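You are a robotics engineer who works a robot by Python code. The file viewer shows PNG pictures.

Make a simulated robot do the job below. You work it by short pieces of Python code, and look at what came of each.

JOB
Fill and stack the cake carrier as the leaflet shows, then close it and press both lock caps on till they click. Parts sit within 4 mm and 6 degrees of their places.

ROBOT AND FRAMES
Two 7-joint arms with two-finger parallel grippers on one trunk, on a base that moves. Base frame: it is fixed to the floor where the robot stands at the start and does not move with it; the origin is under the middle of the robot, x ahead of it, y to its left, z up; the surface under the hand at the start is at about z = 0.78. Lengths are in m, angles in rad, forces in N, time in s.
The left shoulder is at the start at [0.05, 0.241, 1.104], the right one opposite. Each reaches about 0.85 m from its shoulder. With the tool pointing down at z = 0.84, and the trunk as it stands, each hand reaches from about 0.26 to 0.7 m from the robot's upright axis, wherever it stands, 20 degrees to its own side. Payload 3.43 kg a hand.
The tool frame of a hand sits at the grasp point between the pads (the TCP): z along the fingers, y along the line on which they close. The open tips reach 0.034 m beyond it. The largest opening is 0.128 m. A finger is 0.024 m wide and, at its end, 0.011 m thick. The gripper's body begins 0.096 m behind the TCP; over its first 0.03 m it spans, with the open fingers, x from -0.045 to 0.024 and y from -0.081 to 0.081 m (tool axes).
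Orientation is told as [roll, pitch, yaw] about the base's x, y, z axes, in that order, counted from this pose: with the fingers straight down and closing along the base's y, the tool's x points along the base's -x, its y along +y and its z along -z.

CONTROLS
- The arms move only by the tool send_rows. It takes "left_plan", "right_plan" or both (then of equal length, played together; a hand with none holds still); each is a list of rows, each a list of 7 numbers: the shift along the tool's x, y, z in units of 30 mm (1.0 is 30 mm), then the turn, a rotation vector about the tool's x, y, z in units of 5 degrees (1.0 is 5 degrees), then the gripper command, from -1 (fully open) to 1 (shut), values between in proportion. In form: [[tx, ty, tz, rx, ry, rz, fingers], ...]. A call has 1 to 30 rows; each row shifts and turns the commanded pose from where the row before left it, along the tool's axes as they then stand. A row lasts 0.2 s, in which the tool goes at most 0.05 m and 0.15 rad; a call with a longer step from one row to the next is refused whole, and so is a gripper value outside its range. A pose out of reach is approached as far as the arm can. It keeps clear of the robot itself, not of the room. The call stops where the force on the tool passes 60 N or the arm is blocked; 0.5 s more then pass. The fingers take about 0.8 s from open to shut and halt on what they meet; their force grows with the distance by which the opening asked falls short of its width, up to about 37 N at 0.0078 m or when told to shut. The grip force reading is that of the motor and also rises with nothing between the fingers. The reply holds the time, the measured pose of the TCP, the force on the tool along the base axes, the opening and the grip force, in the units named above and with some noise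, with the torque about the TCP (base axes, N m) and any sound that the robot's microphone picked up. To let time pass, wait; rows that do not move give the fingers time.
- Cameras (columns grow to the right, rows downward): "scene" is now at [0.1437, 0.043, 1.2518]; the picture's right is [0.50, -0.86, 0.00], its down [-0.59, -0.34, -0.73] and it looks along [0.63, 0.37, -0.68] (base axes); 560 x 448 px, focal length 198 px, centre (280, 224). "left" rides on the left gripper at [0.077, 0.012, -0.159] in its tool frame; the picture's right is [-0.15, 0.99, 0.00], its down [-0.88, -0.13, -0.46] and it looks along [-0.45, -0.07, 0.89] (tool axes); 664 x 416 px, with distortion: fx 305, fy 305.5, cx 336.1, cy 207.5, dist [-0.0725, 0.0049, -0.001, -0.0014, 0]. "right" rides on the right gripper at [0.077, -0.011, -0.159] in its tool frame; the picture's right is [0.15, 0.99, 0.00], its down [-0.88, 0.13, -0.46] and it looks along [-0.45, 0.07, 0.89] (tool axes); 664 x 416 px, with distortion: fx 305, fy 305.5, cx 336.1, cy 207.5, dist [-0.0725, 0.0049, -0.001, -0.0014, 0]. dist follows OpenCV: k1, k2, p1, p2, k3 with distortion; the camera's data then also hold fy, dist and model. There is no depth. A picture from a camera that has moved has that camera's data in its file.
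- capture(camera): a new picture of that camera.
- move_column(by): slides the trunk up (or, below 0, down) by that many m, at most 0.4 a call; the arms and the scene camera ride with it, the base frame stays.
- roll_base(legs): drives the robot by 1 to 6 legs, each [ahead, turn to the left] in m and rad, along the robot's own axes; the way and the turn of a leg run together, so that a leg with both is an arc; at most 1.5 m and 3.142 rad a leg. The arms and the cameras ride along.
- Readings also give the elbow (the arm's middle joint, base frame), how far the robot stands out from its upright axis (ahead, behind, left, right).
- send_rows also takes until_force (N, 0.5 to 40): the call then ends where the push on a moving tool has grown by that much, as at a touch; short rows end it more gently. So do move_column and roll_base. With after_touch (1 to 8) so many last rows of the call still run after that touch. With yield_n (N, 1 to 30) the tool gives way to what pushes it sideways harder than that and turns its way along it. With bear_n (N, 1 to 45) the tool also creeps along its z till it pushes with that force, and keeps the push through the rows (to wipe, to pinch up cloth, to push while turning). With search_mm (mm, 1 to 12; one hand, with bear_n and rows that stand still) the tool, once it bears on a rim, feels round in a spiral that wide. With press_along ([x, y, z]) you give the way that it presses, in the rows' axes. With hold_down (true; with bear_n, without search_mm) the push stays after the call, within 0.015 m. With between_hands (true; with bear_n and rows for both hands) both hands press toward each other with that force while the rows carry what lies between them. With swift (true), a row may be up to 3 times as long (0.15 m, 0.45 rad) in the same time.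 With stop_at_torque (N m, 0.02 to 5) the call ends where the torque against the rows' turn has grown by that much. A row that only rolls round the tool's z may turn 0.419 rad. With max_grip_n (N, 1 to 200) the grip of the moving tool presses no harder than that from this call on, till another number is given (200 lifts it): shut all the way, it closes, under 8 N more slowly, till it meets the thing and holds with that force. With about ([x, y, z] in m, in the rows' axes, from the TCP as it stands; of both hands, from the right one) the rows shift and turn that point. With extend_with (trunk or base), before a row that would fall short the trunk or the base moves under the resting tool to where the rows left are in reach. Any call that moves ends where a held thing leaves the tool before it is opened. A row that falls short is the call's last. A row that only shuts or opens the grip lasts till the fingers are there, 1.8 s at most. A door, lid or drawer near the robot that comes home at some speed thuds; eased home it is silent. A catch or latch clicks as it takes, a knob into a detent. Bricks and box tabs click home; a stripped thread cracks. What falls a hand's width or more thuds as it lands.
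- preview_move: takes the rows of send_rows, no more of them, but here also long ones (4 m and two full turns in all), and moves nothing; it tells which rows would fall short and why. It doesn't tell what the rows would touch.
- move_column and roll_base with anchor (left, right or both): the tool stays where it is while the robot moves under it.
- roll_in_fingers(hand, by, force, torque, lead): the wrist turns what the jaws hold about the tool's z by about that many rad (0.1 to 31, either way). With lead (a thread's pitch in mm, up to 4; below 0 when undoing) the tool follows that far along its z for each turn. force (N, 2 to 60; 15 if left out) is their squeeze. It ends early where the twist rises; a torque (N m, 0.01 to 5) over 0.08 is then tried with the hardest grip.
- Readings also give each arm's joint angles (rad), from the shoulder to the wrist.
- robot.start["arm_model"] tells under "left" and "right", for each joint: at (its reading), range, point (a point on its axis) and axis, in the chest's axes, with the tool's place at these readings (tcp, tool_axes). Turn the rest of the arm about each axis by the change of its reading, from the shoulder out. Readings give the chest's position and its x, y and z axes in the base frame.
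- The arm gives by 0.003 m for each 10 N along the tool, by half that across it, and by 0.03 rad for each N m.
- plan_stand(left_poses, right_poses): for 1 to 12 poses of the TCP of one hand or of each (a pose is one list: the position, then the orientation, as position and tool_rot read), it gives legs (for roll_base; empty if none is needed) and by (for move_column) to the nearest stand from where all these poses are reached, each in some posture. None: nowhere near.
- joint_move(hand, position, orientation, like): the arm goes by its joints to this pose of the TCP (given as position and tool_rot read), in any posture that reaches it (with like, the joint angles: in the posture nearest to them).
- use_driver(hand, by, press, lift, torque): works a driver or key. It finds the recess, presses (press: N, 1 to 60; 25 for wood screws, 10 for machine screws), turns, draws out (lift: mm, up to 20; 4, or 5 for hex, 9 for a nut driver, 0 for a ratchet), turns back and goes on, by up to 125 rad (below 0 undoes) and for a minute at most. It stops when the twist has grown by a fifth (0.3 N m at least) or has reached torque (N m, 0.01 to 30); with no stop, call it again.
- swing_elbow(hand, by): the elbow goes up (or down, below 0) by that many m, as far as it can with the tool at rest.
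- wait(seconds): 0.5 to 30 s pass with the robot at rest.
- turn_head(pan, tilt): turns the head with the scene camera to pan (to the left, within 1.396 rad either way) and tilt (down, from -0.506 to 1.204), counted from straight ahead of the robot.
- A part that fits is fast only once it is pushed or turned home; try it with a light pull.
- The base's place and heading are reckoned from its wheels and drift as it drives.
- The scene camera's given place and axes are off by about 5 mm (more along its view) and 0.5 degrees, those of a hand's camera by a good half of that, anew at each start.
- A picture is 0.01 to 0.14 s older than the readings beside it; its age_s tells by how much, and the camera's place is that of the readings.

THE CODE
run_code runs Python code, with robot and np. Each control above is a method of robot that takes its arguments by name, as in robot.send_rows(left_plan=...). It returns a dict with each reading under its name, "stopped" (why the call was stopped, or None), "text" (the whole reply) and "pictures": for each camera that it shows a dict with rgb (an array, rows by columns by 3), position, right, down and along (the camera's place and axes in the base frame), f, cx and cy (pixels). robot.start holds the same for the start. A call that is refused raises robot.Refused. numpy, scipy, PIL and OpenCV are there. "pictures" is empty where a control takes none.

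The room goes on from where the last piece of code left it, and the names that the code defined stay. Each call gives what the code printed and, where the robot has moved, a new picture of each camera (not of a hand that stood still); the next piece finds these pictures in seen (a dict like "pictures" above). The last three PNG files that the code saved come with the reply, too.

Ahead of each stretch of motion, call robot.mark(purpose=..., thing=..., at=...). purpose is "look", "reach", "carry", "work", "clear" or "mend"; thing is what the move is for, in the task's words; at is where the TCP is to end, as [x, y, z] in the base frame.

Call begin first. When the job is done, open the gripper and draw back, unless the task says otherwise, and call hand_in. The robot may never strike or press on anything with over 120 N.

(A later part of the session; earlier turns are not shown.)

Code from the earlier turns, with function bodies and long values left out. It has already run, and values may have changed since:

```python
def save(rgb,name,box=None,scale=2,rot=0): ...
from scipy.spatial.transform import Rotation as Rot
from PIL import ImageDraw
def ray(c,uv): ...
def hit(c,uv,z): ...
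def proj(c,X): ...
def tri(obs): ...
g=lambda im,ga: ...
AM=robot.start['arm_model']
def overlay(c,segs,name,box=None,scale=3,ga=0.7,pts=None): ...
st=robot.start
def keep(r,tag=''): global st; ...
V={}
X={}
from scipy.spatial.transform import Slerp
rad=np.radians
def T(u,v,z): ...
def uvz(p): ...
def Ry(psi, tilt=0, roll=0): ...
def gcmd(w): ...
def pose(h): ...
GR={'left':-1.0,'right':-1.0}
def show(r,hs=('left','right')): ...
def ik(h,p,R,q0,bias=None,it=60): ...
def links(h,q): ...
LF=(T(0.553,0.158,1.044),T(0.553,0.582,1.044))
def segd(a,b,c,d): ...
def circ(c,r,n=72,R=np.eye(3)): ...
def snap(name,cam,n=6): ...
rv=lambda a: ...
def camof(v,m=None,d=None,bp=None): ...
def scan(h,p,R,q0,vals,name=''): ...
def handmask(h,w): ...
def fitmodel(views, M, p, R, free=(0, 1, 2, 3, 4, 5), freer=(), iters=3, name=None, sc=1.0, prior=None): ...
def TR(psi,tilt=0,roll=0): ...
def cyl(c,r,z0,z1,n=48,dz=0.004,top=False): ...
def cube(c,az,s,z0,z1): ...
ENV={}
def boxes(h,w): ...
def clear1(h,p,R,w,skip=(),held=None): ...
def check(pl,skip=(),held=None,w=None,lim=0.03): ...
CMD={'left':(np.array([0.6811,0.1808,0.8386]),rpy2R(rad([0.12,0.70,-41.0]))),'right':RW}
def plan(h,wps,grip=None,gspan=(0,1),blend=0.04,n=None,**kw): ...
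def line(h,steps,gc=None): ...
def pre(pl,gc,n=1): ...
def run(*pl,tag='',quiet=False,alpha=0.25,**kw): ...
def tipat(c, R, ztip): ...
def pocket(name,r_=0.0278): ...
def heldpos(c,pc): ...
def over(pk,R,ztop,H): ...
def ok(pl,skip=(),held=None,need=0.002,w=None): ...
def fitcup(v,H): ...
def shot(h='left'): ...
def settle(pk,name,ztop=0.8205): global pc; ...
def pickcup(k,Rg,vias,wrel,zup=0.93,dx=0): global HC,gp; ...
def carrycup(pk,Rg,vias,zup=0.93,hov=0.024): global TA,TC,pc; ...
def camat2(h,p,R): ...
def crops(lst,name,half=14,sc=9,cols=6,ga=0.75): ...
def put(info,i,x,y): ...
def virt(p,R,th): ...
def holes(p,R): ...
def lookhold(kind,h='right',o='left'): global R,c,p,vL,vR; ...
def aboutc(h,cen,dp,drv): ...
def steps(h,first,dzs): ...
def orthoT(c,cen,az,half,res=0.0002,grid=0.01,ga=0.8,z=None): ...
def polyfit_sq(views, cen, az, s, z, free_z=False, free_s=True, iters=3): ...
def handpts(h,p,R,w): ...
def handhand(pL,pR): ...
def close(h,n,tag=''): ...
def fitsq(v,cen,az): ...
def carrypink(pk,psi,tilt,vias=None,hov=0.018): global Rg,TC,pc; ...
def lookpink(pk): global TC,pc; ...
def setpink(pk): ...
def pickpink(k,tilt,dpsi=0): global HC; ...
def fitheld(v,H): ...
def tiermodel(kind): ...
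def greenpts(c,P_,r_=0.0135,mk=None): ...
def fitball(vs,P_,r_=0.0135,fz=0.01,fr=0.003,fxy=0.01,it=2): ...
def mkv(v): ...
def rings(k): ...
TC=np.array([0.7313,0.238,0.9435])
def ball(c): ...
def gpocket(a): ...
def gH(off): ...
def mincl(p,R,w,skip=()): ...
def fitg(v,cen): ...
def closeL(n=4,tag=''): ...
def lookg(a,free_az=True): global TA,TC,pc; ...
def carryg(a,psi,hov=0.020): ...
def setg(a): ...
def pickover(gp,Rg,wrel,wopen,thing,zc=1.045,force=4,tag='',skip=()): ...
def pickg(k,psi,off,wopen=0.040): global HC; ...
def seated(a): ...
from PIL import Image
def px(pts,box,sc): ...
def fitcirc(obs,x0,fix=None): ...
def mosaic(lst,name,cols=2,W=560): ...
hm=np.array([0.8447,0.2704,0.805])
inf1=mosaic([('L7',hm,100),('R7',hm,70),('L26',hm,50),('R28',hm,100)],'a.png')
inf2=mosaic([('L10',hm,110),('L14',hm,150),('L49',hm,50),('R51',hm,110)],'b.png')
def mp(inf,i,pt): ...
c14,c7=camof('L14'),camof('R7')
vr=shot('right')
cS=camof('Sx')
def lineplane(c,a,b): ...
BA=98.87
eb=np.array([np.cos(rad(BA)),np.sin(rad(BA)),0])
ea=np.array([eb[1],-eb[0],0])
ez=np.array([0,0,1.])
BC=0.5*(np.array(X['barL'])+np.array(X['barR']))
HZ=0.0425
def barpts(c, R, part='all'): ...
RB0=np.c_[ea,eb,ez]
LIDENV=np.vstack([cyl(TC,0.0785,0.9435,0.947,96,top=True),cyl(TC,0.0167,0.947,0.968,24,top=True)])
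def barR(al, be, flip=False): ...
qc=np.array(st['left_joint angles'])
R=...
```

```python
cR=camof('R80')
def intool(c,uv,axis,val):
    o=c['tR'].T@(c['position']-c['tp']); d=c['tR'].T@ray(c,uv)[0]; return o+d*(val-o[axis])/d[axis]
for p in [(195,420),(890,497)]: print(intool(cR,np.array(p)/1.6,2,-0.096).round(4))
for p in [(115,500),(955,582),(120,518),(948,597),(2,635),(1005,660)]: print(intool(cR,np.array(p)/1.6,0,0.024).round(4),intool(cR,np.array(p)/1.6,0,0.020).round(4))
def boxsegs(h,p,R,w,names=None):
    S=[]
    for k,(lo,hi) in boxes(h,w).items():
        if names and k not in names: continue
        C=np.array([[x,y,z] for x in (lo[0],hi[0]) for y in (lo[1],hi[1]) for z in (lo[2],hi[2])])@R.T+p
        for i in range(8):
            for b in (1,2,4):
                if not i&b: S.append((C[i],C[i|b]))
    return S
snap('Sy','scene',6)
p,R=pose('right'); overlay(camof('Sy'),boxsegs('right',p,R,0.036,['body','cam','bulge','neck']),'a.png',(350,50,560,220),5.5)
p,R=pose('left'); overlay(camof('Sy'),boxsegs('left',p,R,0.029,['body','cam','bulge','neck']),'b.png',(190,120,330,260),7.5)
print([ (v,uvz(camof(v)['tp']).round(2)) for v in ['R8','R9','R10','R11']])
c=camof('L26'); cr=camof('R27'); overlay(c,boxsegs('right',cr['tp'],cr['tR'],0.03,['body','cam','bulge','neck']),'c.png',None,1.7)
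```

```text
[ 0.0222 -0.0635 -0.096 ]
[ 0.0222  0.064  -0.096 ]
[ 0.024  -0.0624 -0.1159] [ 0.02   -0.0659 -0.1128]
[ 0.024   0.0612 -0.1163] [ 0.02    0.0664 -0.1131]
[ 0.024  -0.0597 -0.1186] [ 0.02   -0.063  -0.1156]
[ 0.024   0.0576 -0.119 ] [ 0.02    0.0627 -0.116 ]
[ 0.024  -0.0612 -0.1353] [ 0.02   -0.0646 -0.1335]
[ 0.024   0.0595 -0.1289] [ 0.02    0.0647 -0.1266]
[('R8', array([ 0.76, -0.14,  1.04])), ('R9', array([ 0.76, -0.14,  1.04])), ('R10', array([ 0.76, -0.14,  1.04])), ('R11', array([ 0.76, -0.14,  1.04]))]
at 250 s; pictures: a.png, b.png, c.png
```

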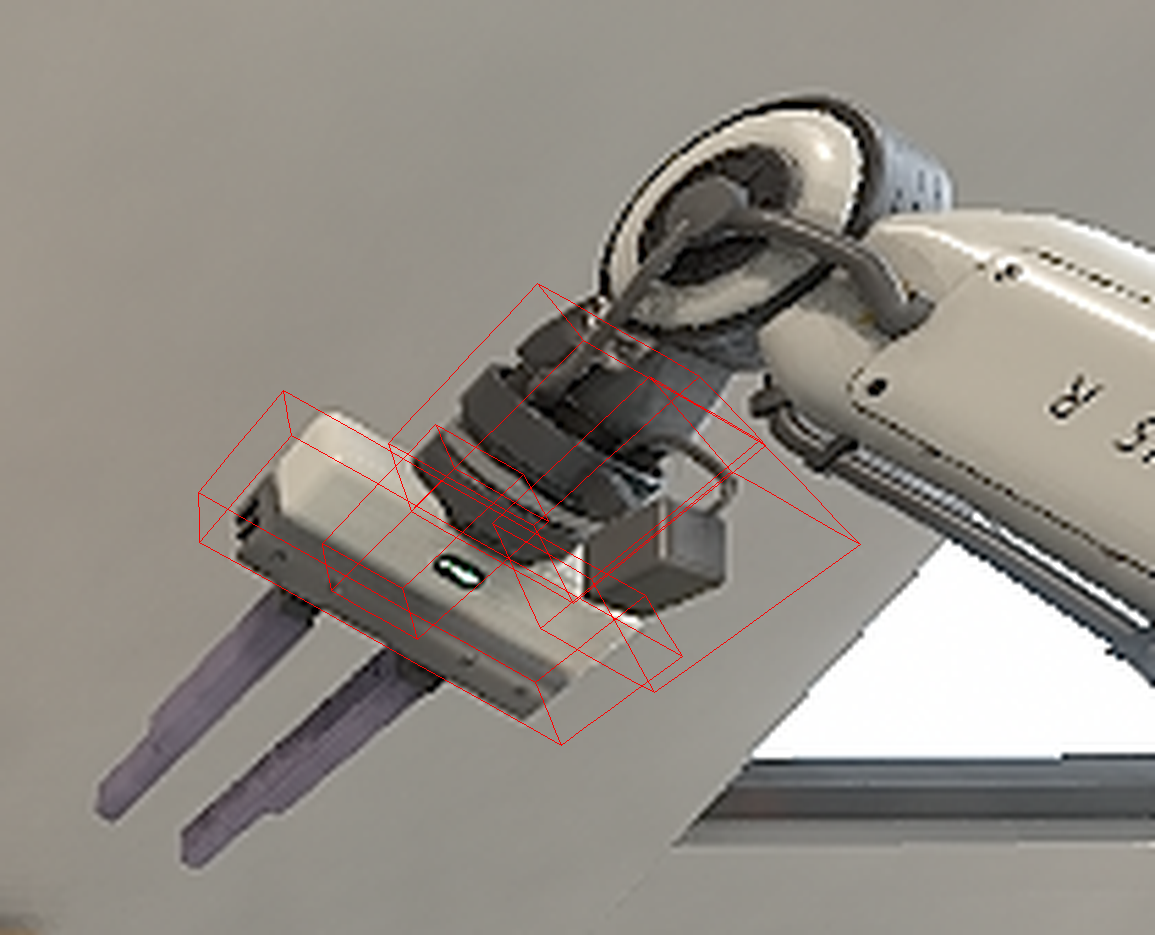

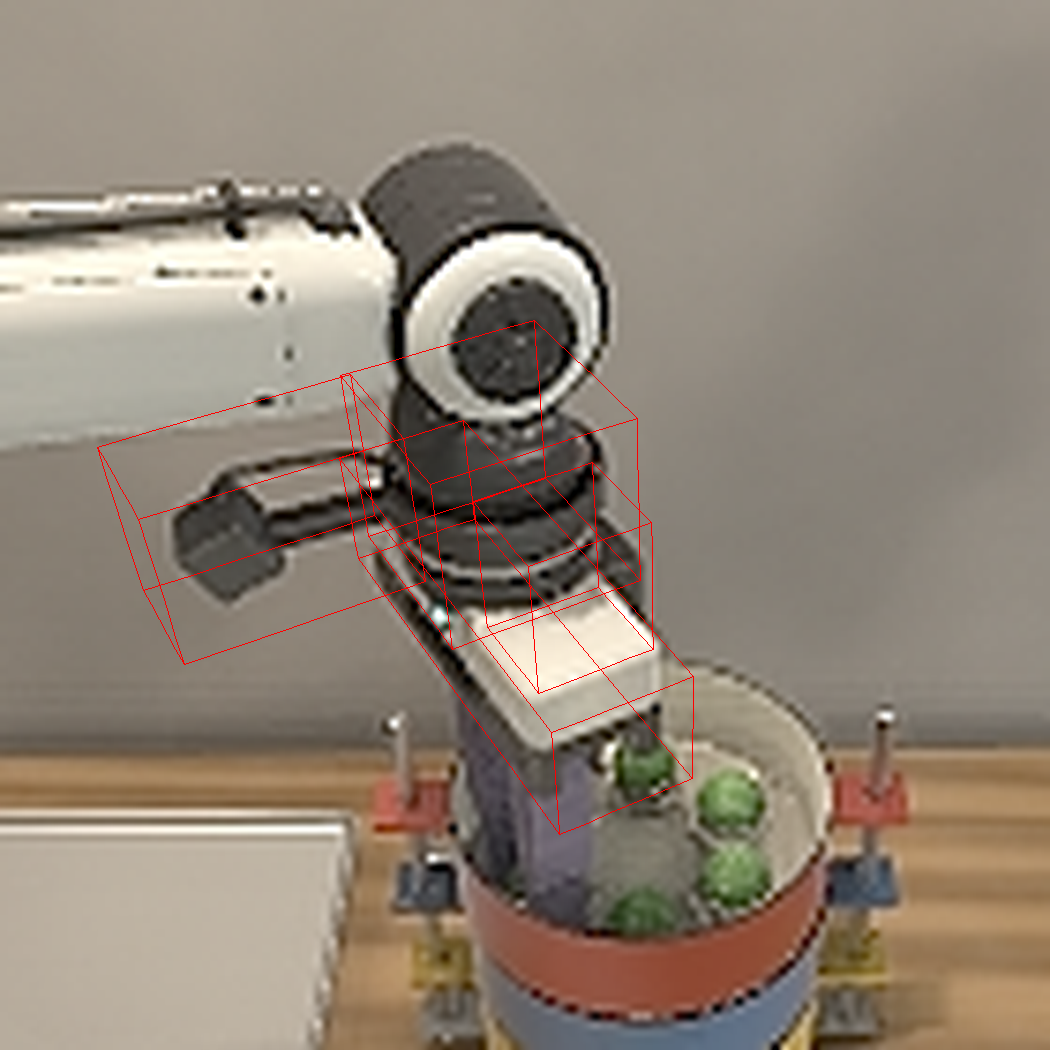

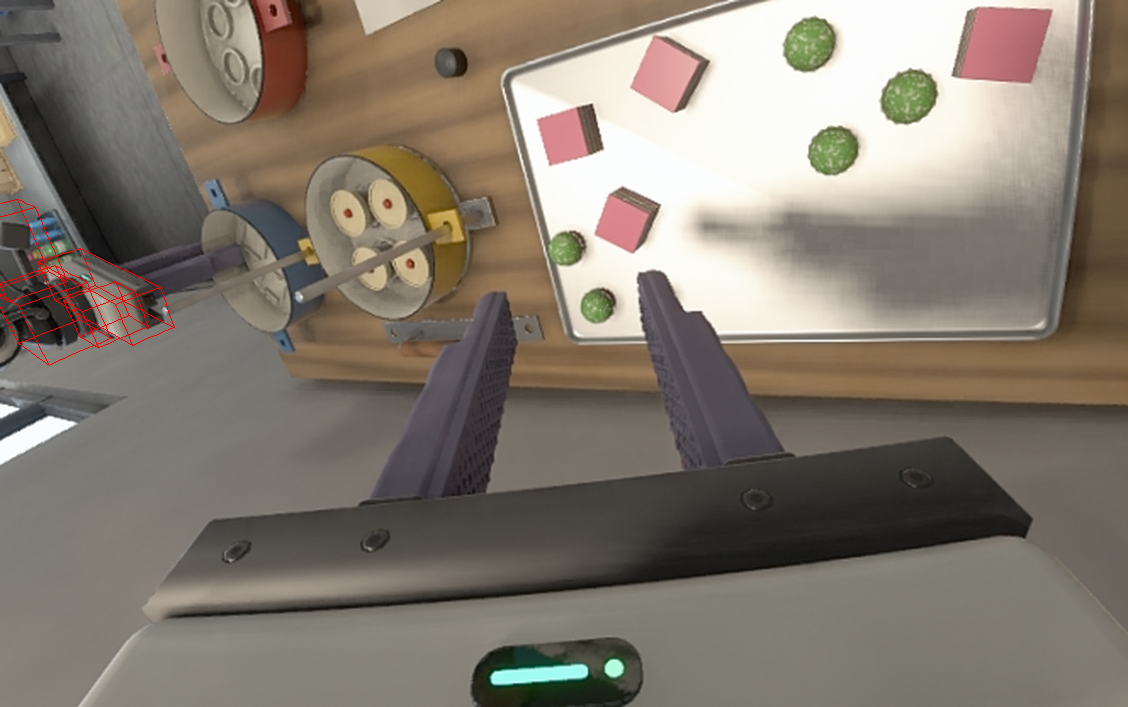

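```python
def boxes(h,w):
    sg=1 if h=='left' else -1; B={}
    for s in (1,-1):
        y=sorted([s*w/2,s*(w/2+0.011)]); B['tip%+d'%s]=((-0.012,y[0],0.004),(0.012,y[1],0.034))
        y=sorted([s*w/2,s*(w/2+0.017)]); B['fin%+d'%s]=((-0.013,y[0],-0.096),(0.013,y[1],0.004))
    B['body']=((-0.025,-0.067,-0.14),(0.025,0.067,-0.096)); B['bulge']=((-0.045,-0.03,-0.15),(0,0.03,-0.096))
    B['neck']=((-0.036,-0.036,-0.2),(0.036,0.036,-0.14)); B['wrist']=((-0.05,-0.05,-0.28),(0.05,0.05,-0.19))
    B['cam']=((0.03,0.012*sg-0.02,-0.2),(0.107,0.012*sg+0.02,-0.148))
    return B
print(uvz(ENV['wall'].min(0)),len(ENV['wall']),np.array([uvz(p) for p in ENV['wall']]).min(0),np.array([uvz(p) for p in ENV['wall']]).max(0))
ENV['wall']=np.array([T(0.955-0.0134*(v-0.15),v,z) for v in np.arange(-0.3,0.8,0.008) for z in np.arange(0.78,1.35,0.008)])
print(LF)
for al in (0,10,20,25,30,35,40,45):
  for be in (5,10,15,20):
    R=barR(al,be); gp=BC+HZ*ez+0.012*eb-R[:,2]*0.025
    cl=clear1('left',gp,R,0.034,skip=('handle',))
    q,e=ik('left',gp,R,qc,it=200); k=links('left',q); m=min(segd(k[1],k[3],*LF)-0.065,segd(k[3],k[5],*LF)-0.047)
    print(al,be,'err %.4f'%e,q.round(2),'leaf %.3f'%m,', '.join('%s %.3f %s'%(kk,*v) for kk,v in sorted(cl.items(),key=lambda x:x[1][0])[:4]))
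```

```text
[ 0.77969777 -0.27647401  0.78      ] 2800 [ 0.945 -0.3    0.78 ] [0.945 0.885 1.29 ]
(array([0.52522069, 0.23434212, 1.044     ]), array([0.46547857, 0.65411215, 1.044     ]))
0 5 err 0.0050 [ 1.33 -0.13 -1.64  0.04  1.56 -1.25 -1.18] leaf 0.047 lid -0.006 body, stack -0.003 fin-1, t0 0.016 body, t60 0.021 body
0 10 err 0.0000 [ 1.35  0.12 -1.68  0.57  1.45 -1.18 -0.86] leaf 0.055 lid -0.012 body, stack -0.008 fin-1, t60 0.010 body, t0 0.011 body
0 15 err 0.0000 [ 1.36  0.21 -1.72  0.8   1.35 -1.12 -0.68] leaf 0.058 lid -0.018 body, stack -0.008 fin-1, t60 0.000 body, t0 0.005 fin-1
0 20 err 0.0000 [ 1.37  0.27 -1.76  0.95  1.23 -1.06 -0.53] leaf 0.060 lid -0.022 body, stack -0.009 body, t60 -0.006 body, t0 0.000 fin-1
10 5 err 0.0000 [ 1.32  0.15 -1.56  0.45  1.6  -1.18 -1.09] leaf 0.049 lid -0.010 body, stack -0.007 body, t60 0.020 body, wall 0.024 body
10 10 err 0.0000 [ 1.32  0.28 -1.6   0.74  1.51 -1.08 -0.91] leaf 0.050 lid -0.015 body, stack -0.012 body, t60 0.009 body, ears 0.017 body
10 15 err 0.0000 [ 1.33  0.35 -1.65  0.92  1.41 -1.   -0.76] leaf 0.051 lid -0.019 body, stack -0.015 body, t60 -0.000 body, ears 0.008 body
10 20 err 0.0000 [ 1.33  0.41 -1.69  1.06  1.29 -0.92 -0.62] leaf 0.052 lid -0.022 body, stack -0.017 body, t60 -0.006 body, ears 0.005 body
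20 5 err 0.0000 [ 1.28  0.28 -1.48  0.57  1.7  -1.1  -1.17] leaf 0.039 lid -0.010 body, stack -0.007 body, t60 0.022 body, wall 0.023 body
20 10 err 0.0000 [ 1.27  0.38 -1.52  0.8   1.62 -0.99 -1.04] leaf 0.037 lid -0.016 body, stack -0.013 body, t60 0.011 body, ears 0.016 body
20 15 err 0.0000 [ 1.27  0.45 -1.56  0.96  1.53 -0.89 -0.93] leaf 0.037 lid -0.020 body, stack -0.019 body, t60 0.002 body, ears 0.004 body
20 20 err 0.0000 [ 1.27  0.51 -1.62  1.09  1.42 -0.79 -0.8 ] leaf 0.038 stack -0.021 body, lid -0.019 body, ears -0.008 body, t60 -0.002 body
25 5 err 0.0000 [ 1.25  0.32 -1.43  0.58  1.76 -1.08 -1.25] leaf 0.032 lid -0.006 body, stack -0.006 body, wall 0.023 body, t60 0.023 body
25 10 err 0.0000 [ 1.23  0.42 -1.47  0.8   1.69 -0.96 -1.14] leaf 0.029 stack -0.009 body, lid -0.008 body, t60 0.014 body, ears 0.016 body
25 15 err 0.0000 [ 1.23  0.49 -1.52  0.96  1.61 -0.85 -1.04] leaf 0.028 stack -0.011 body, lid -0.011 body, ears 0.004 body, t60 0.007 body
25 20 err 0.0000 [ 1.23  0.54 -1.57  1.08  1.51 -0.74 -0.94] leaf 0.030 stack -0.014 body, lid -0.013 bulge, ears -0.008 body, rodL -0.001 body
30 5 err 0.0000 [ 1.22  0.34 -1.38  0.57  1.83 -1.07 -1.34] leaf 0.024 stack 0.000 body, lid 0.001 body, wall 0.022 body, bar 0.024 fin-1
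30 10 err 0.0000 [ 1.2   0.44 -1.42  0.79  1.78 -0.94 -1.25] leaf 0.020 stack -0.003 body, lid 0.000 body, ears 0.016 body, t60 0.020 body
30 15 err 0.0000 [ 1.19  0.51 -1.46  0.94  1.71 -0.82 -1.17] leaf 0.019 stack -0.005 body, lid -0.003 bulge, ears 0.004 body, rodL 0.008 body
30 20 err 0.0000 [ 1.19  0.57 -1.52  1.06  1.64 -0.7  -1.1 ] leaf 0.020 ears -0.008 body, lid -0.007 bulge, stack -0.007 bulge, rodL -0.001 body
35 5 err 0.0000 [ 1.18  0.35 -1.33  0.54  1.91 -1.07 -1.44] leaf 0.016 stack 0.008 body, lid 0.011 body, wall 0.021 body, bar 0.023 fin-1
35 10 err 0.0000 [ 1.16  0.45 -1.36  0.75  1.87 -0.94 -1.37] leaf 0.010 stack 0.004 body, lid 0.009 bulge, ears 0.016 body, rodL 0.021 body
35 15 err 0.0000 [ 1.14  0.53 -1.4   0.9   1.82 -0.81 -1.32] leaf 0.008 stack 0.002 body, lid 0.004 bulge, ears 0.004 body, rodL 0.010 body
35 20 err 0.0000 [ 1.14  0.58 -1.45  1.02  1.77 -0.69 -1.28] leaf 0.008 ears -0.004 body, stack -0.001 bulge, rodL 0.001 body, lid 0.001 bulge
40 5 err 0.0000 [ 1.16  0.35 -1.27  0.47  1.99 -1.09 -1.57] leaf 0.008 stack 0.009 fin-1, wall 0.021 body, lid 0.021 body, bar 0.021 fin-1
40 10 err 0.0000 [ 1.12  0.45 -1.3   0.69  1.96 -0.95 -1.51] leaf 0.000 stack 0.007 fin-1, ears 0.016 body, lid 0.017 bulge, bar 0.021 fin-1
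40 15 err 0.0000 [ 1.09  0.52 -1.33  0.84  1.93 -0.83 -1.48] leaf -0.003 ears 0.004 body, stack 0.006 fin-1, lid 0.013 bulge, rodL 0.016 body
40 20 err 0.0000 [ 1.08  0.58 -1.36  0.96  1.9  -0.71 -1.47] leaf -0.005 ears 0.002 body, stack 0.004 fin-1, rodL 0.007 body, lid 0.011 bulge
45 5 err 0.0000 [ 1.14  0.3  -1.21  0.33  2.07 -1.13 -1.71] leaf 0.004 stack 0.009 fin-1, wall 0.020 body, bar 0.020 fin-1, ears 0.026 body
45 10 err 0.0000 [ 1.09  0.43 -1.23  0.6   2.05 -0.99 -1.65] leaf -0.008 stack 0.008 fin-1, ears 0.017 body, bar 0.020 fin-1, lid 0.026 bulge
45 15 err 0.0000 [ 1.05  0.51 -1.25  0.76  2.03 -0.87 -1.64] leaf -0.014 stack 0.007 fin-1, ears 0.013 body, bar 0.020 fin-1, rodL 0.020 body
45 20 err 0.0000 [ 1.03  0.56 -1.27  0.88  2.02 -0.76 -1.66] leaf -0.017 stack 0.006 fin-1, ears 0.010 body, rodL 0.013 body, bar 0.019 fin-1
at 250 s; pictures: none, as the robot has not moved
```

```python
for al,be,s,d in [(37,7,0.012,0.025),(35,7,0.018,0.026),(33,7,0.020,0.027)]:
    R=barR(al,be); gp=BC+HZ*ez+s*eb-R[:,2]*d
    cl=clear1('left',gp,R,0.034,skip=('handle',)); print(al,be,s,d,', '.join('%s %.3f %s'%(kk,*v) for kk,v in sorted(cl.items(),key=lambda x:x[1][0])[:5]))
    q,e=ik('left',gp,R,qc,it=200)
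    scan('left',gp,R,q,[-1.7,-1.5,-1.3,-1.1,-0.9,-0.7,-0.5,-0.2])
print(np.array([uvz(k) for k in links('left',qc)]).round(3))
# lid pick posture
for psi in (-60,-90):
    Rl=TR(psi); gl=np.r_[X['knob'][:2],0.8285]; q,e=ik('left',gl,Rl,np.array([1.299,1.248,-1.763,1.351,1.583,-1.11,-0.723]),it=200); print(e,q.round(2))
    scan('left',gl,Rl,q,[-2.2,-2.0,-1.8,-1.6,-1.4])
```

```text
37 7 0.012 0.025 stack 0.007 fin-1, lid 0.015 body, bar 0.022 fin-1, ears 0.022 body, wall 0.024 body
 [0.872 0.176 0.845]
    [ 1.27  0.41 -1.7   0.61  2.3  -0.92 -1.53] ok elbow [0.583 0.413 1.139] clr up 0.100 fore 0.099
    [ 1.21  0.41 -1.5   0.61  2.1  -0.97 -1.49] ok elbow [0.578 0.414 1.127] clr up 0.086 fore 0.086
    [ 1.15  0.4  -1.3   0.61  1.91 -1.02 -1.46] ok elbow [0.574 0.413 1.114] clr up 0.073 fore 0.073
    [ 1.1   0.38 -1.1   0.61  1.72 -1.08 -1.44] ok elbow [0.569 0.409 1.102] clr up 0.060 fore 0.060
    [ 1.05  0.35 -0.9   0.61  1.54 -1.14 -1.44] ok elbow [0.564 0.403 1.09 ] clr up 0.048 fore 0.048
    [ 1.    0.31 -0.7   0.61  1.36 -1.19 -1.45] ok elbow [0.56  0.394 1.08 ] clr up 0.037 fore 0.037
    [ 0.97  0.26 -0.5   0.61  1.17 -1.25 -1.47] ok elbow [0.556 0.384 1.071] clr up 0.028 fore 0.028
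    [ 0.94  0.17 -0.2   0.61  0.89 -1.33 -1.52] ok elbow [0.551 0.364 1.062] clr up 0.019 fore 0.019
35 7 0.018 0.026 stack 0.009 fin-1, lid 0.015 body, bar 0.020 tip-1, ears 0.022 body, wall 0.025 body
 [0.871 0.182 0.847]
    [ 1.28  0.42 -1.7   0.65  2.24 -0.92 -1.48] ok elbow [0.583 0.418 1.143] clr up 0.103 fore 0.103
    [ 1.22  0.42 -1.5   0.65  2.05 -0.97 -1.44] ok elbow [0.578 0.419 1.13 ] clr up 0.089 fore 0.089
    [ 1.16  0.41 -1.3   0.65  1.86 -1.03 -1.41] ok elbow [0.574 0.418 1.116] clr up 0.075 fore 0.075
    [ 1.1   0.39 -1.1   0.65  1.67 -1.09 -1.4 ] ok elbow [0.569 0.414 1.103] clr up 0.061 fore 0.061
    [ 1.04  0.36 -0.9   0.65  1.49 -1.15 -1.4 ] ok elbow [0.564 0.407 1.091] clr up 0.048 fore 0.048
    [ 1.    0.32 -0.7   0.65  1.31 -1.21 -1.41] ok elbow [0.559 0.398 1.08 ] clr up 0.036 fore 0.036
    [ 0.96  0.27 -0.5   0.65  1.13 -1.27 -1.43] ok elbow [0.555 0.386 1.07 ] clr up 0.026 fore 0.026
    [ 0.93  0.18 -0.2   0.65  0.86 -1.35 -1.49] ok elbow [0.55  0.365 1.061] clr up 0.017 fore 0.017
33 7 0.02 0.027 stack 0.010 fin-1, lid 0.013 body, bar 0.019 tip-1, ears 0.022 body, wall 0.025 body
 [0.871 0.183 0.848]
    [ 1.29  0.43 -1.7   0.67  2.18 -0.92 -1.42] ok elbow [0.584 0.419 1.146] clr up 0.107 fore 0.106
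    [ 1.23  0.43 -1.5   0.67  1.99 -0.98 -1.38] ok elbow [0.579 0.42  1.132] clr up 0.092 fore 0.092
    [ 1.16  0.42 -1.3   0.67  1.8  -1.03 -1.36] ok elbow [0.574 0.419 1.118] clr up 0.077 fore 0.077
    [ 1.1   0.4  -1.1   0.67  1.62 -1.1  -1.35] ok elbow [0.569 0.415 1.104] clr up 0.062 fore 0.062
    [ 1.05  0.36 -0.9   0.67  1.45 -1.16 -1.35] ok elbow [0.564 0.408 1.091] clr up 0.049 fore 0.049
    [ 1.    0.32 -0.7   0.67  1.27 -1.22 -1.37] ok elbow [0.559 0.398 1.08 ] clr up 0.036 fore 0.036
    [ 0.96  0.27 -0.5   0.67  1.09 -1.29 -1.4 ] ok elbow [0.555 0.386 1.07 ] clr up 0.026 fore 0.026
    [ 0.93  0.17 -0.2   0.67  0.81 -1.37 -1.46] ok elbow [0.55  0.363 1.06 ] clr up 0.017 fore 0.017
[[0.276 0.303 1.228]
 [0.289 0.367 1.228]
 [0.377 0.395 1.223]
 [0.589 0.441 1.208]
 [0.647 0.363 1.195]
 [0.731 0.179 1.17 ]
 [0.731 0.179 1.115]]
4.3361701437344376e-07 [ 1.21  1.9  -1.9   1.68  1.63 -0.9  -1.1 ]
 [0.505 0.709 0.828]
    [ 1.77  2.01 -2.2   1.68  1.43 -1.13 -1.12] ok elbow [0.236 0.671 1.194] clr up 0.322 fore 0.138
    [ 1.38  1.92 -2.    1.68  1.57 -0.96 -1.1 ] ok elbow [0.261 0.676 1.237] clr up 0.322 fore 0.138
    [ 1.06  1.88 -1.8   1.68  1.68 -0.85 -1.11] ok elbow [0.281 0.675 1.262] clr up 0.322 fore 0.138
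    [ 0.76  1.87 -1.6   1.68  1.77 -0.75 -1.13] ok elbow [0.299 0.673 1.281] clr up 0.322 fore 0.138
    [ 0.47  1.88 -1.4   1.68  1.88 -0.66 -1.16] ok elbow [0.319 0.668 1.297] clr up 0.322 fore 0.138
2.8959281319562805e-06 [ 1.21  1.9  -1.9   1.68  1.63 -0.9  -1.63]
 [0.505 0.709 0.828]
    [ 1.77  2.01 -2.2   1.68  1.43 -1.13 -1.64] ok elbow [0.236 0.671 1.194] clr up 0.322 fore 0.137
    [ 1.38  1.92 -2.    1.68  1.57 -0.96 -1.62] ok elbow [0.261 0.676 1.237] clr up 0.322 fore 0.137
    [ 1.06  1.88 -1.8   1.68  1.68 -0.85 -1.63] ok elbow [0.281 0.675 1.262] clr up 0.322 fore 0.137
    [ 0.76  1.87 -1.6   1.68  1.77 -0.75 -1.65] ok elbow [0.299 0.673 1.281] clr up 0.322 fore 0.137
    [ 0.47  1.88 -1.4   1.68  1.88 -0.66 -1.69] ok elbow [0.319 0.668 1.297] clr up 0.322 fore 0.137
at 250 s; pictures: none, as the robot has not moved
```

```python
del ENV['lid']
ENV['cap2']=cyl(X['cap2'],0.0115,0.779,0.798,16,top=True); ENV['cap1']=cyl(X['cap1'],0.0115,0.779,0.798,16,top=True)
ENV['lidT']=cyl(X['knob'],0.079,0.78,0.789,64,top=True); ENV['knob']=cyl(X['knob'],0.0167,0.789,0.8065,24,top=True)
Rl=TR(-90); gl=np.r_[X['knob'][:2],0.8285]
p0,Rn=CMD['left']; GR['left']=gcmd(0.0355); sl=Slerp([0,1],Rot.from_matrix([Rn,Rl]))
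wps=[(np.r_[p0[:2],1.045],Rn),(T(0.71,0.38,1.045),sl(0.3).as_matrix()),(T(0.66,0.70,0.96),sl(0.8).as_matrix()),(np.r_[gl[:2],0.90],Rl),(gl,Rl)]
pL=plan('left',wps,grip=gcmd(0.052),gspan=(1.0,3.0),blend=[0.04,0.08,0.08,0.035],acc=0.014)
pL=pre(pL,gcmd(0.0355)); ok(pL); print(len(pL['rows']))
robot.mark(purpose='reach',thing='lid',at=[float(x) for x in gl])
r=run(pL,tag='lidreach')
vL0=shot('left'); vR0=shot('right')
c=camof(vL0); overlay(c,[],'a.png',(180,60,500,300),3.4,pts=np.vstack([circ(X['knob'],0.0167,36),circ([0.3999,0.7734,0.7865],0.0784,90)]))
save(g(V[vR0]['rgb'],0.7),'b.png',(400,0,600,160),5.5)
```

```text
clear: stack 0.0022 fin-1@1, t120 0.0032 tip+1@2, t180 0.0050 tip-1@1, t60 0.0051 tip+1@1, lidT 0.0055 tip+1@24, ears 0.0085 fin+1@1, knob 0.0094 tip+1@23, rodL 0.0166 tip+1@5 | rows 24
arm-leaflet margin 0.090 q end [ 1.47  1.94 -2.05  1.68  1.54 -1.   -1.63]
24
left meas-cmd mm [-0.3 -0.6  0.9] deg [-0.01  0.06  0.02]
t=255.5 stopped=None
 left p=[0.3996, 0.7726, 0.8294] uvz=[0.5045 0.7086 0.8294] rpy=[-6.000e-02  0.000e+00 -8.188e+01] F=[-0.5, 0.5, 0.0] M=[-0.01, 0.02, 0.0] w=0.0523 gf=0.1 elbow uvz=[0.256 0.674 1.234] q=[1.459, 1.929, -2.053, 1.672, 1.552, -0.984, -1.63]
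 chest z 1.2312
 left joints allow a turn about the tool's z of: [1.222, -4.538]
at 255 s; pictures: scene, left, a.png, b.png
```

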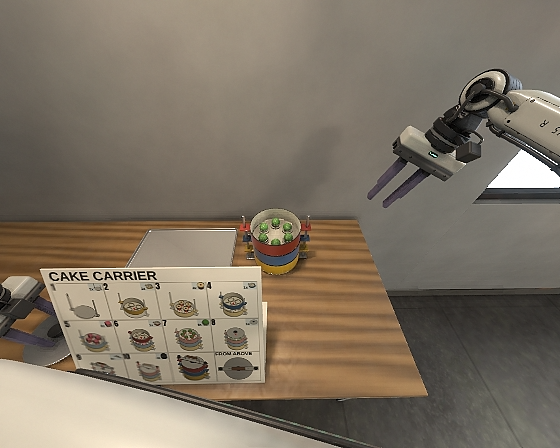

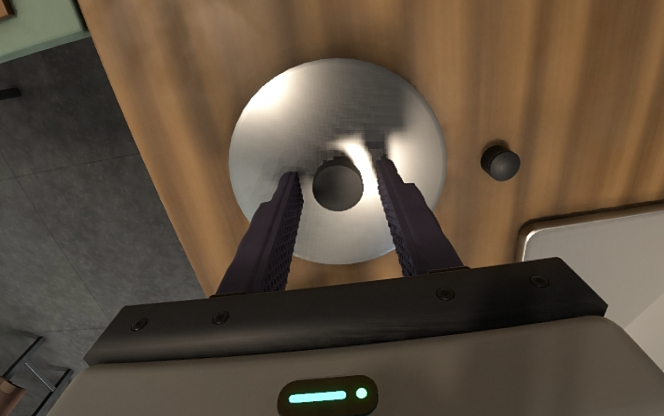

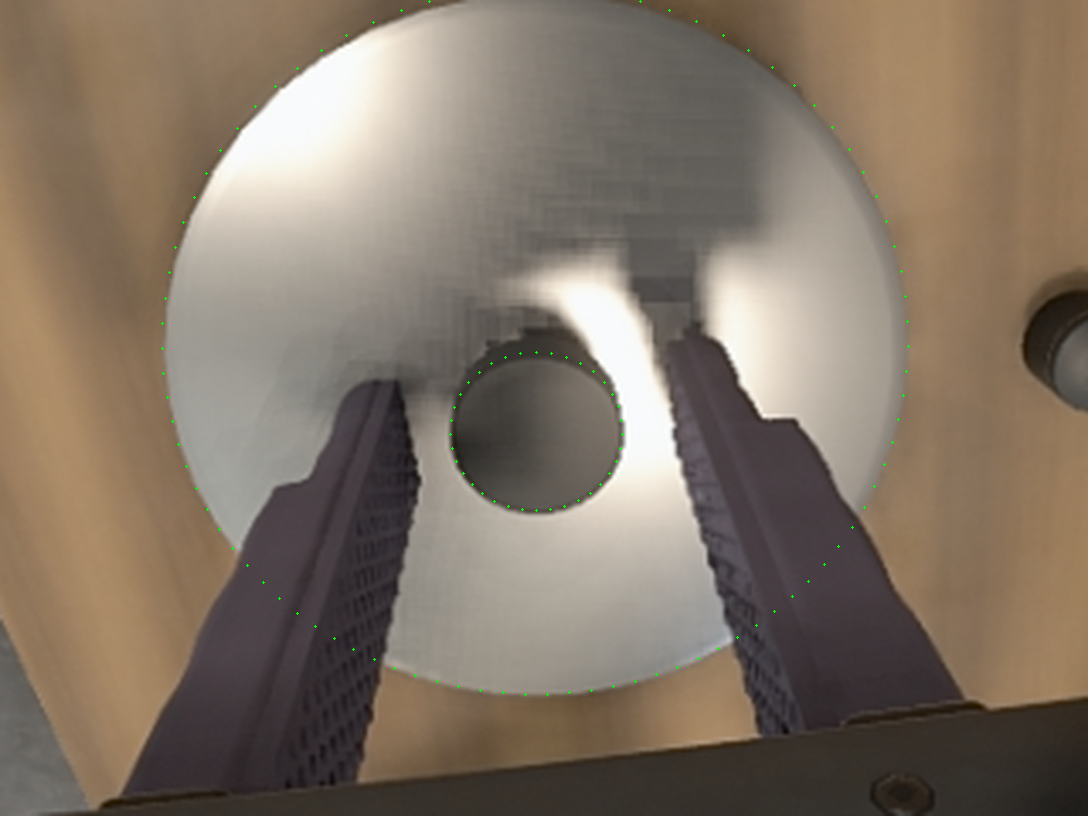

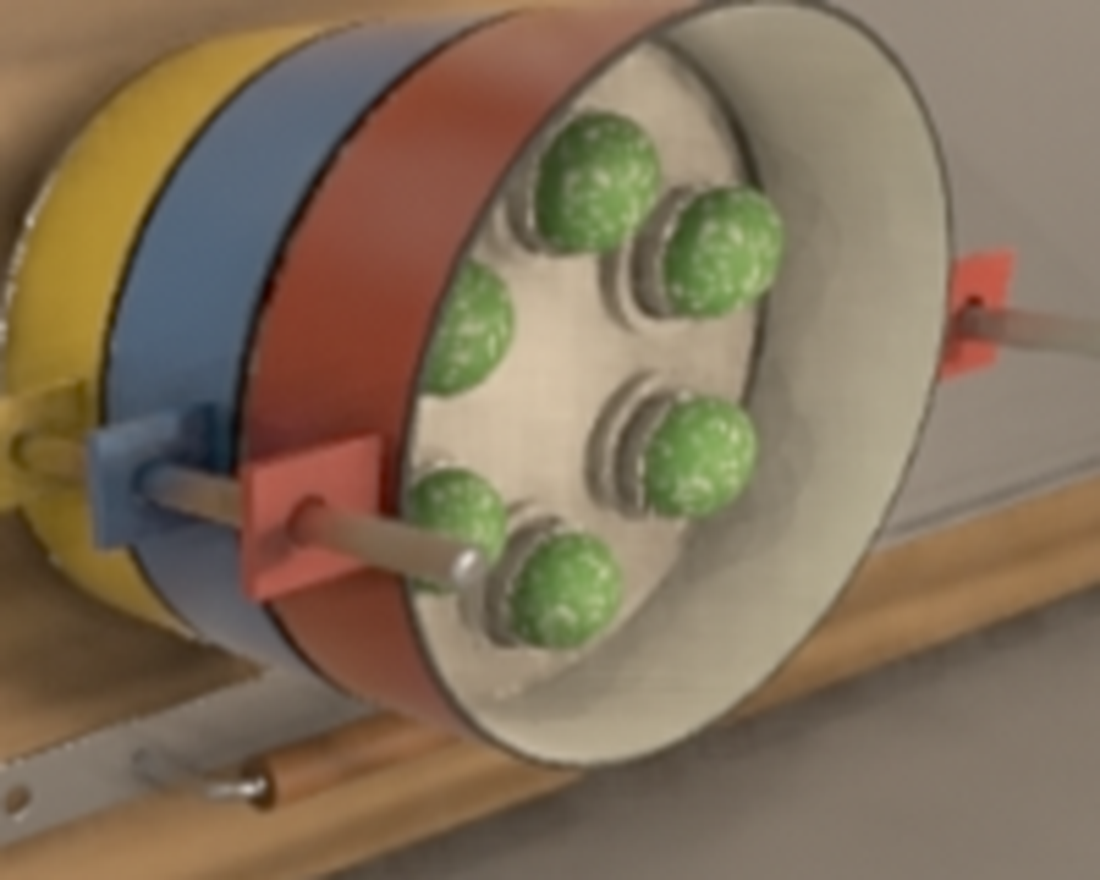

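```python
pL=line('left',[[0.0002,0.0002,-0.001],[0,0,0]],gc=1.0)
r=run(pL,tag='lidgrip',max_grip_n=30)
if st['left_gripper_force']<20: r=keep(robot.wait(seconds=0.5)); show(r,['left'])
vL1=shot('left'); c=camof(vL1)
MLID=[(np.zeros(3),0.0784,'edge',0.0006,0.003,120,'rim'),(np.array([0,0,0.020]),0.0167,'edge',0.0005,0.002,48,'knob')]
mk=handmask('left',st['left_grip_width'])
pl_,Rl_=fitmodel([(c,mk)],MLID,np.array([0.3999,0.7730,0.7865]),np.eye(3),free=(0,1),freer=('rim','knob'),name='a.png')
print(pl_.round(4),heldpos(c,pl_).round(4))
```

```text
left meas-cmd mm [0.3 0.8 0.2] deg [-0.02  0.16  0.02]
t=256.4 stopped=None
 left p=[0.4003, 0.7741, 0.8279] uvz=[0.5054 0.71   0.8279] rpy=[ -0.17   0.   -81.88] F=[0.0, 0.1, 0.7] M=[0.0, 0.05, -0.01] w=0.0329 gf=17.2 elbow uvz=[0.26  0.677 1.233] q=[1.457, 1.923, -2.058, 1.665, 1.557, -0.979, -1.634]
 chest z 1.2312
 left joints allow a turn about the tool's z of: [1.222, -4.538]
t=256.9 stopped=None
 left p=[0.4003, 0.7741, 0.8279] uvz=[0.5054 0.71   0.8279] rpy=[-2.300e-01 -6.000e-02 -8.182e+01] F=[0.1, -0.4, -1.1] M=[-0.03, 0.01, 0.0] w=0.0329 gf=28.2 elbow uvz=[0.26  0.677 1.233] q=[1.457, 1.923, -2.058, 1.665, 1.557, -0.979, -1.632]
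 chest z 1.2312
 left_mean force: [-0.01, -0.18, 0.51]
 right_mean force: [-0.12, 0.32, -0.34]
fit n 112 med 0.08 mm {'rim': np.float64(-0.33), 'knob': np.float64(-0.45)}
[0.4006 0.7728 0.7865] [-0.0013 -0.0001  0.0417]
at 257 s; pictures: scene, left, a.png
```

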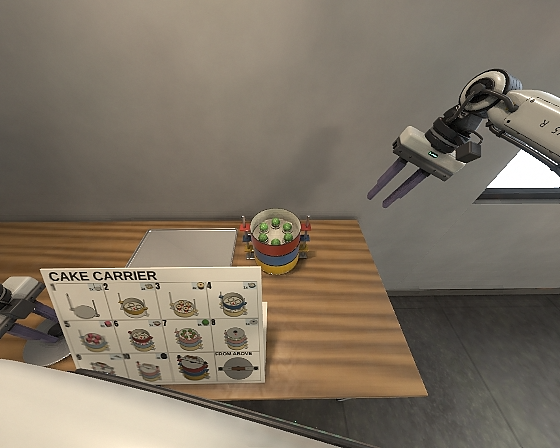

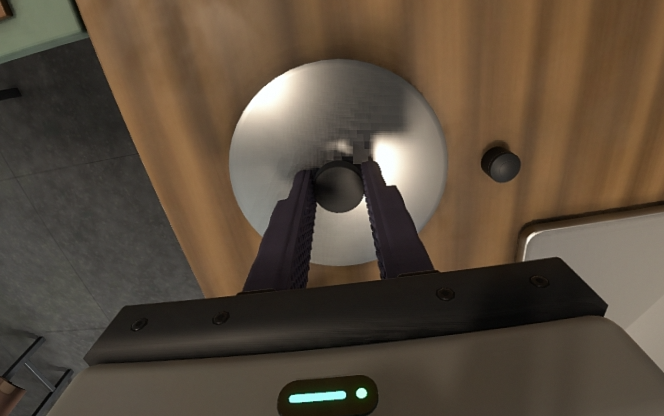

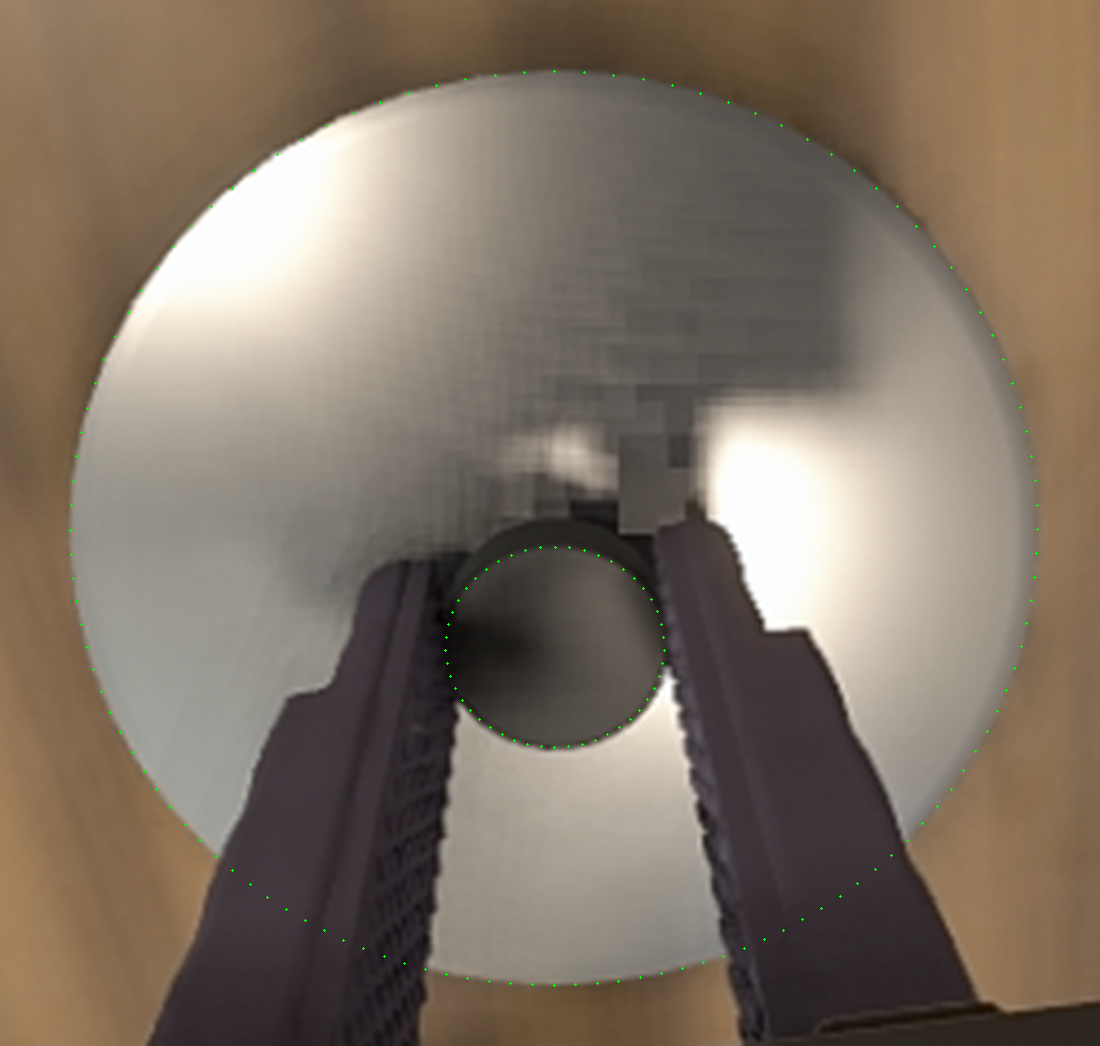

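```python
HLID=heldpos(c,pl_); del ENV['lidT'],ENV['knob']
TCm=np.array([0.7314,0.2390,0.9432])
hv=over(TCm,Rl,0.9585,HLID); p0,Rn=CMD['left']
wps=[(np.r_[p0[:2],0.90],Rl),(T(0.69,0.70,0.99),Rl),(T(0.745,0.38,1.065),Rl),(np.r_[hv[:2],1.065],Rl),(hv,Rl)]
pL=plan('left',wps,blend=[0.035,0.08,0.08,0.02],acc=0.012)
ok(pL,held=(HLID,0.0785,0.009,0.003)); print(handhand(pL,dict(P=[CMD['right'][0]],R=[CMD['right'][1]])))
robot.mark(purpose='carry',thing='lid',at=[float(hv[0]),float(hv[1]),0.987])
r=run(pL,tag='lidcarry')
vL2=shot('left'); vR2=shot('right'); c=camof(vL2)
pl2,_=fitmodel([(c,mk)],MLID,c['tp']+c['tR']@HLID,np.eye(3),free=(0,1),freer=('rim','knob'))
print(pl2.round(4),heldpos(c,pl2).round(4),'offset to tier',(TCm-pl2).round(4))
pts=np.vstack([circ(pl2,0.078,90),circ(TCm,0.078,90)])
overlay(c,[],'a.png',(200,20,480,290),4,pts=pts)
overlay(camof(vR2),[],'b.png',(420,0,620,160),5.5,pts=pts)
```

```text
clear: stack 0.0060 held@25, rodL 0.0115 held@23, rodR 0.0136 held@23, ears 0.0137 held@25, t120 0.0241 held@25, t0 0.0247 held@25, t300 0.0248 held@25, t60 0.0248 held@25, t240 0.0253 held@25, t180 0.0255 held@25, cap2 0.0260 held@1 | rows 25
arm-leaflet margin 0.091 q end [ 1.57  0.34 -1.56  1.22  1.57 -1.58 -0.49]
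hand-hand 0.199
0.19877594641058732
left meas-cmd mm [-2.  -0.6 -0.6] deg [-0.09  0.22  0.08]
t=262.2 stopped=None
 left p=[0.7293, 0.2397, 0.9996] uvz=[0.7558 0.1345 0.9996] rpy=[-2.300e-01 -6.000e-02 -8.182e+01] F=[0.2, 0.0, -1.6] M=[0.01, 0.03, 0.0] w=0.0329 gf=28.1 elbow uvz=[0.599 0.389 1.227] q=[1.562, 0.344, -1.525, 1.227, 1.552, -1.607, -0.487]
 chest z 1.2259
 left joints allow a turn about the tool's z of: [2.443, -3.491]
fit n 114 med 0.11 mm {'rim': np.float64(-0.31), 'knob': np.float64(0.14)}
[0.7304 0.2384 0.9575] [-0.0013  0.      0.0417] offset to tier [ 0.001   0.0006 -0.0143]
at 262 s; pictures: scene, left, a.png, b.png
```

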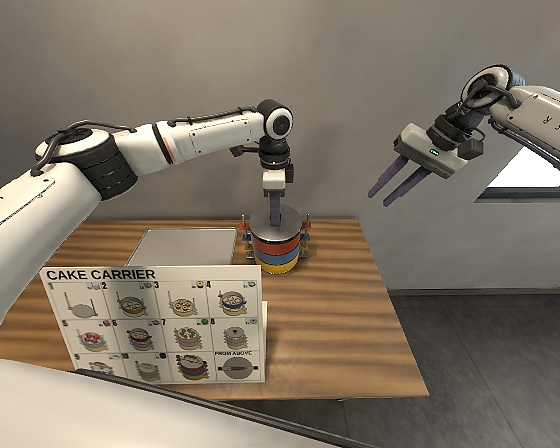

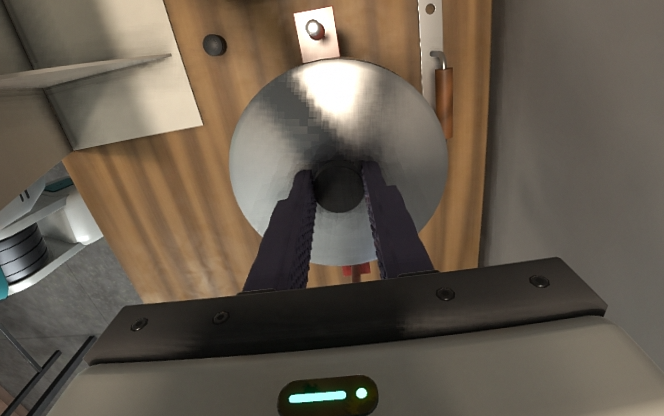

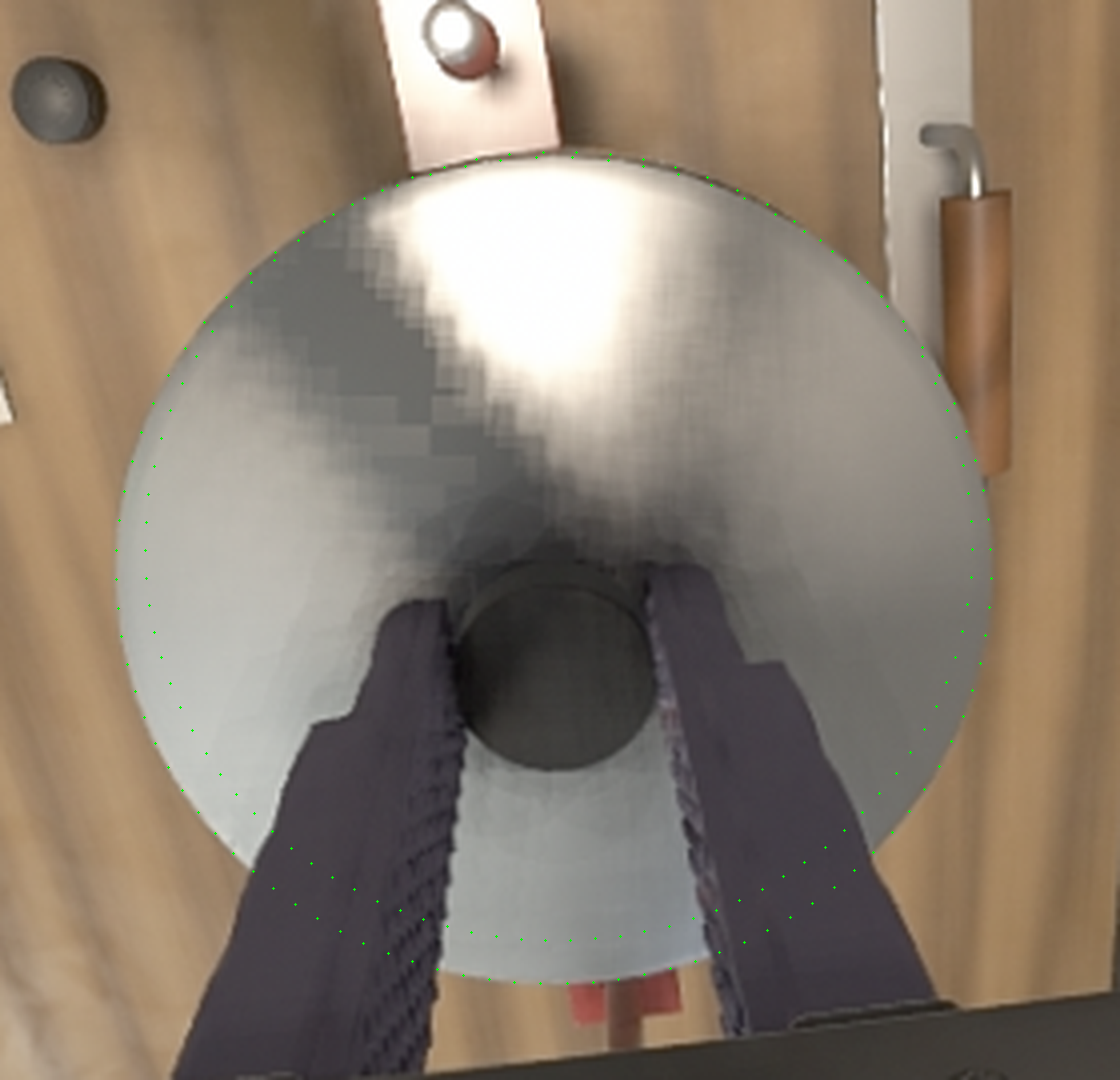

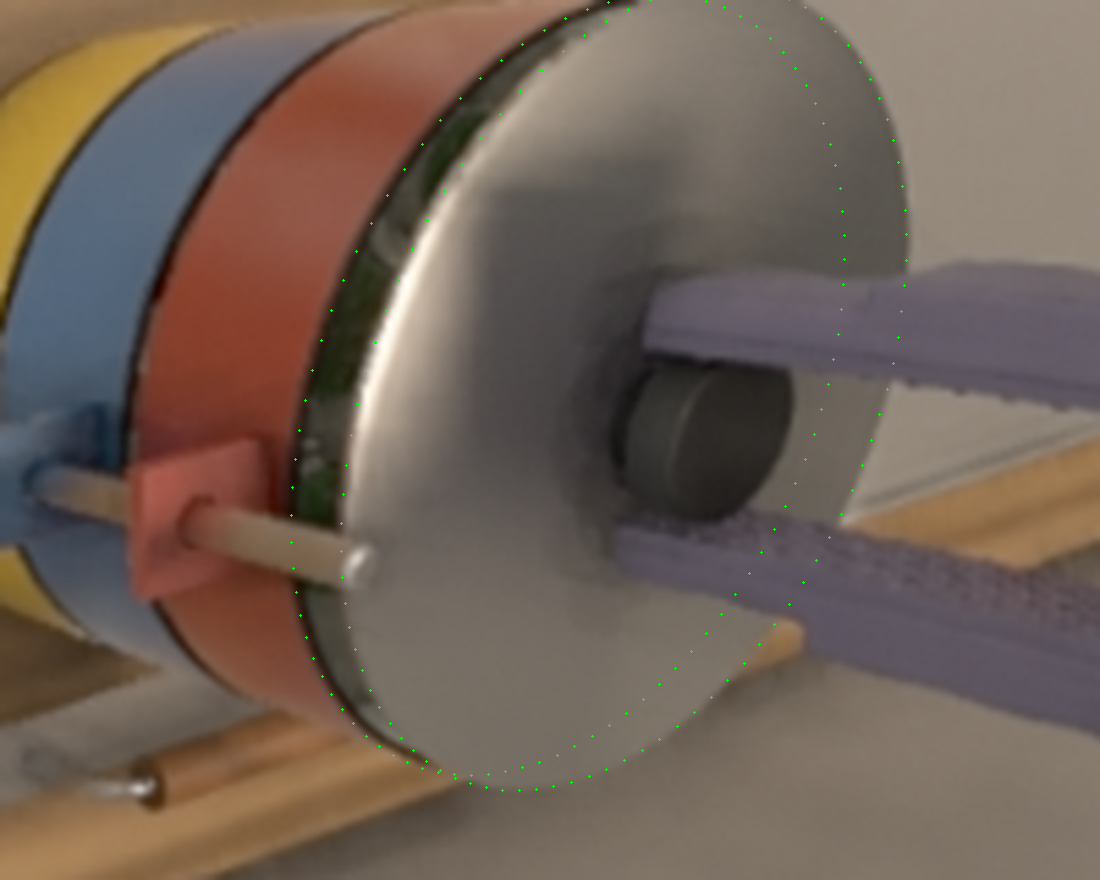

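```python
d=(TCm-pl2)[:2]+0.5*(c['tp']-CMD['left'][0])[:2]; print(d)
pL=line('left',[[d[0],d[1],-0.003]]+[[0,0,-0.0025]]*6)
r=run(pL,tag='lidset',until_force=5.0)
def looklid():
    vL=shot('left'); vR=shot('right'); c=camof(vL)
    p2,_=fitmodel([(c,mk)],MLID,c['tp']+c['tR']@HLID,np.eye(3),free=(0,1),freer=('rim','knob'))
    print(vL,vR,p2.round(4),heldpos(c,p2).round(4),'offset to tier',(TCm-p2).round(4))
    pts=np.vstack([circ(p2,0.078,60),circ(TCm,0.078,60)])
    overlay(c,[],'a.png',(200,20,480,290),4,pts=pts)
    overlay(camof(vR),[],'b.png',(420,0,620,160),5.5)
    return p2,c
pl2,c=looklid()
```

```text
[0.00077483 0.00039885]
left meas-cmd mm [0.7 0.8 0. ] deg [-0.12  0.1  -0.05]
t=264.3 stopped=stopped in row 7 (left hand): the force on the tool changed by as much as was asked; the commanded pose now lies on the row's line, as far along as the tool got
 left p=[0.7323, 0.2413, 0.9863] uvz=[0.759  0.1357 0.9863] rpy=[ -0.17  -0.11 -81.93] F=[-0.1, 0.4, -0.3] M=[0.02, -0.02, -0.01] w=0.0329 gf=28.3 elbow uvz=[0.597 0.39  1.217] q=[1.538, 0.346, -1.529, 1.22, 1.536, -1.588, -0.494]
 chest z 1.2259
 left joints allow a turn about the tool's z of: [2.443, -3.491]
 stopped in row 7 (left hand): the force on the tool changed by as much as was asked; the commanded pose now lies on the row's line, as far along as the tool got
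fit n 122 med 0.11 mm {'rim': np.float64(-0.33), 'knob': np.float64(0.15)}
L86 R87 [0.7325 0.2393 0.9439] [-0.0012  0.0001  0.0417] offset to tier [-0.0011 -0.0003 -0.0007]
at 264 s; pictures: scene, left, a.png, b.png
```

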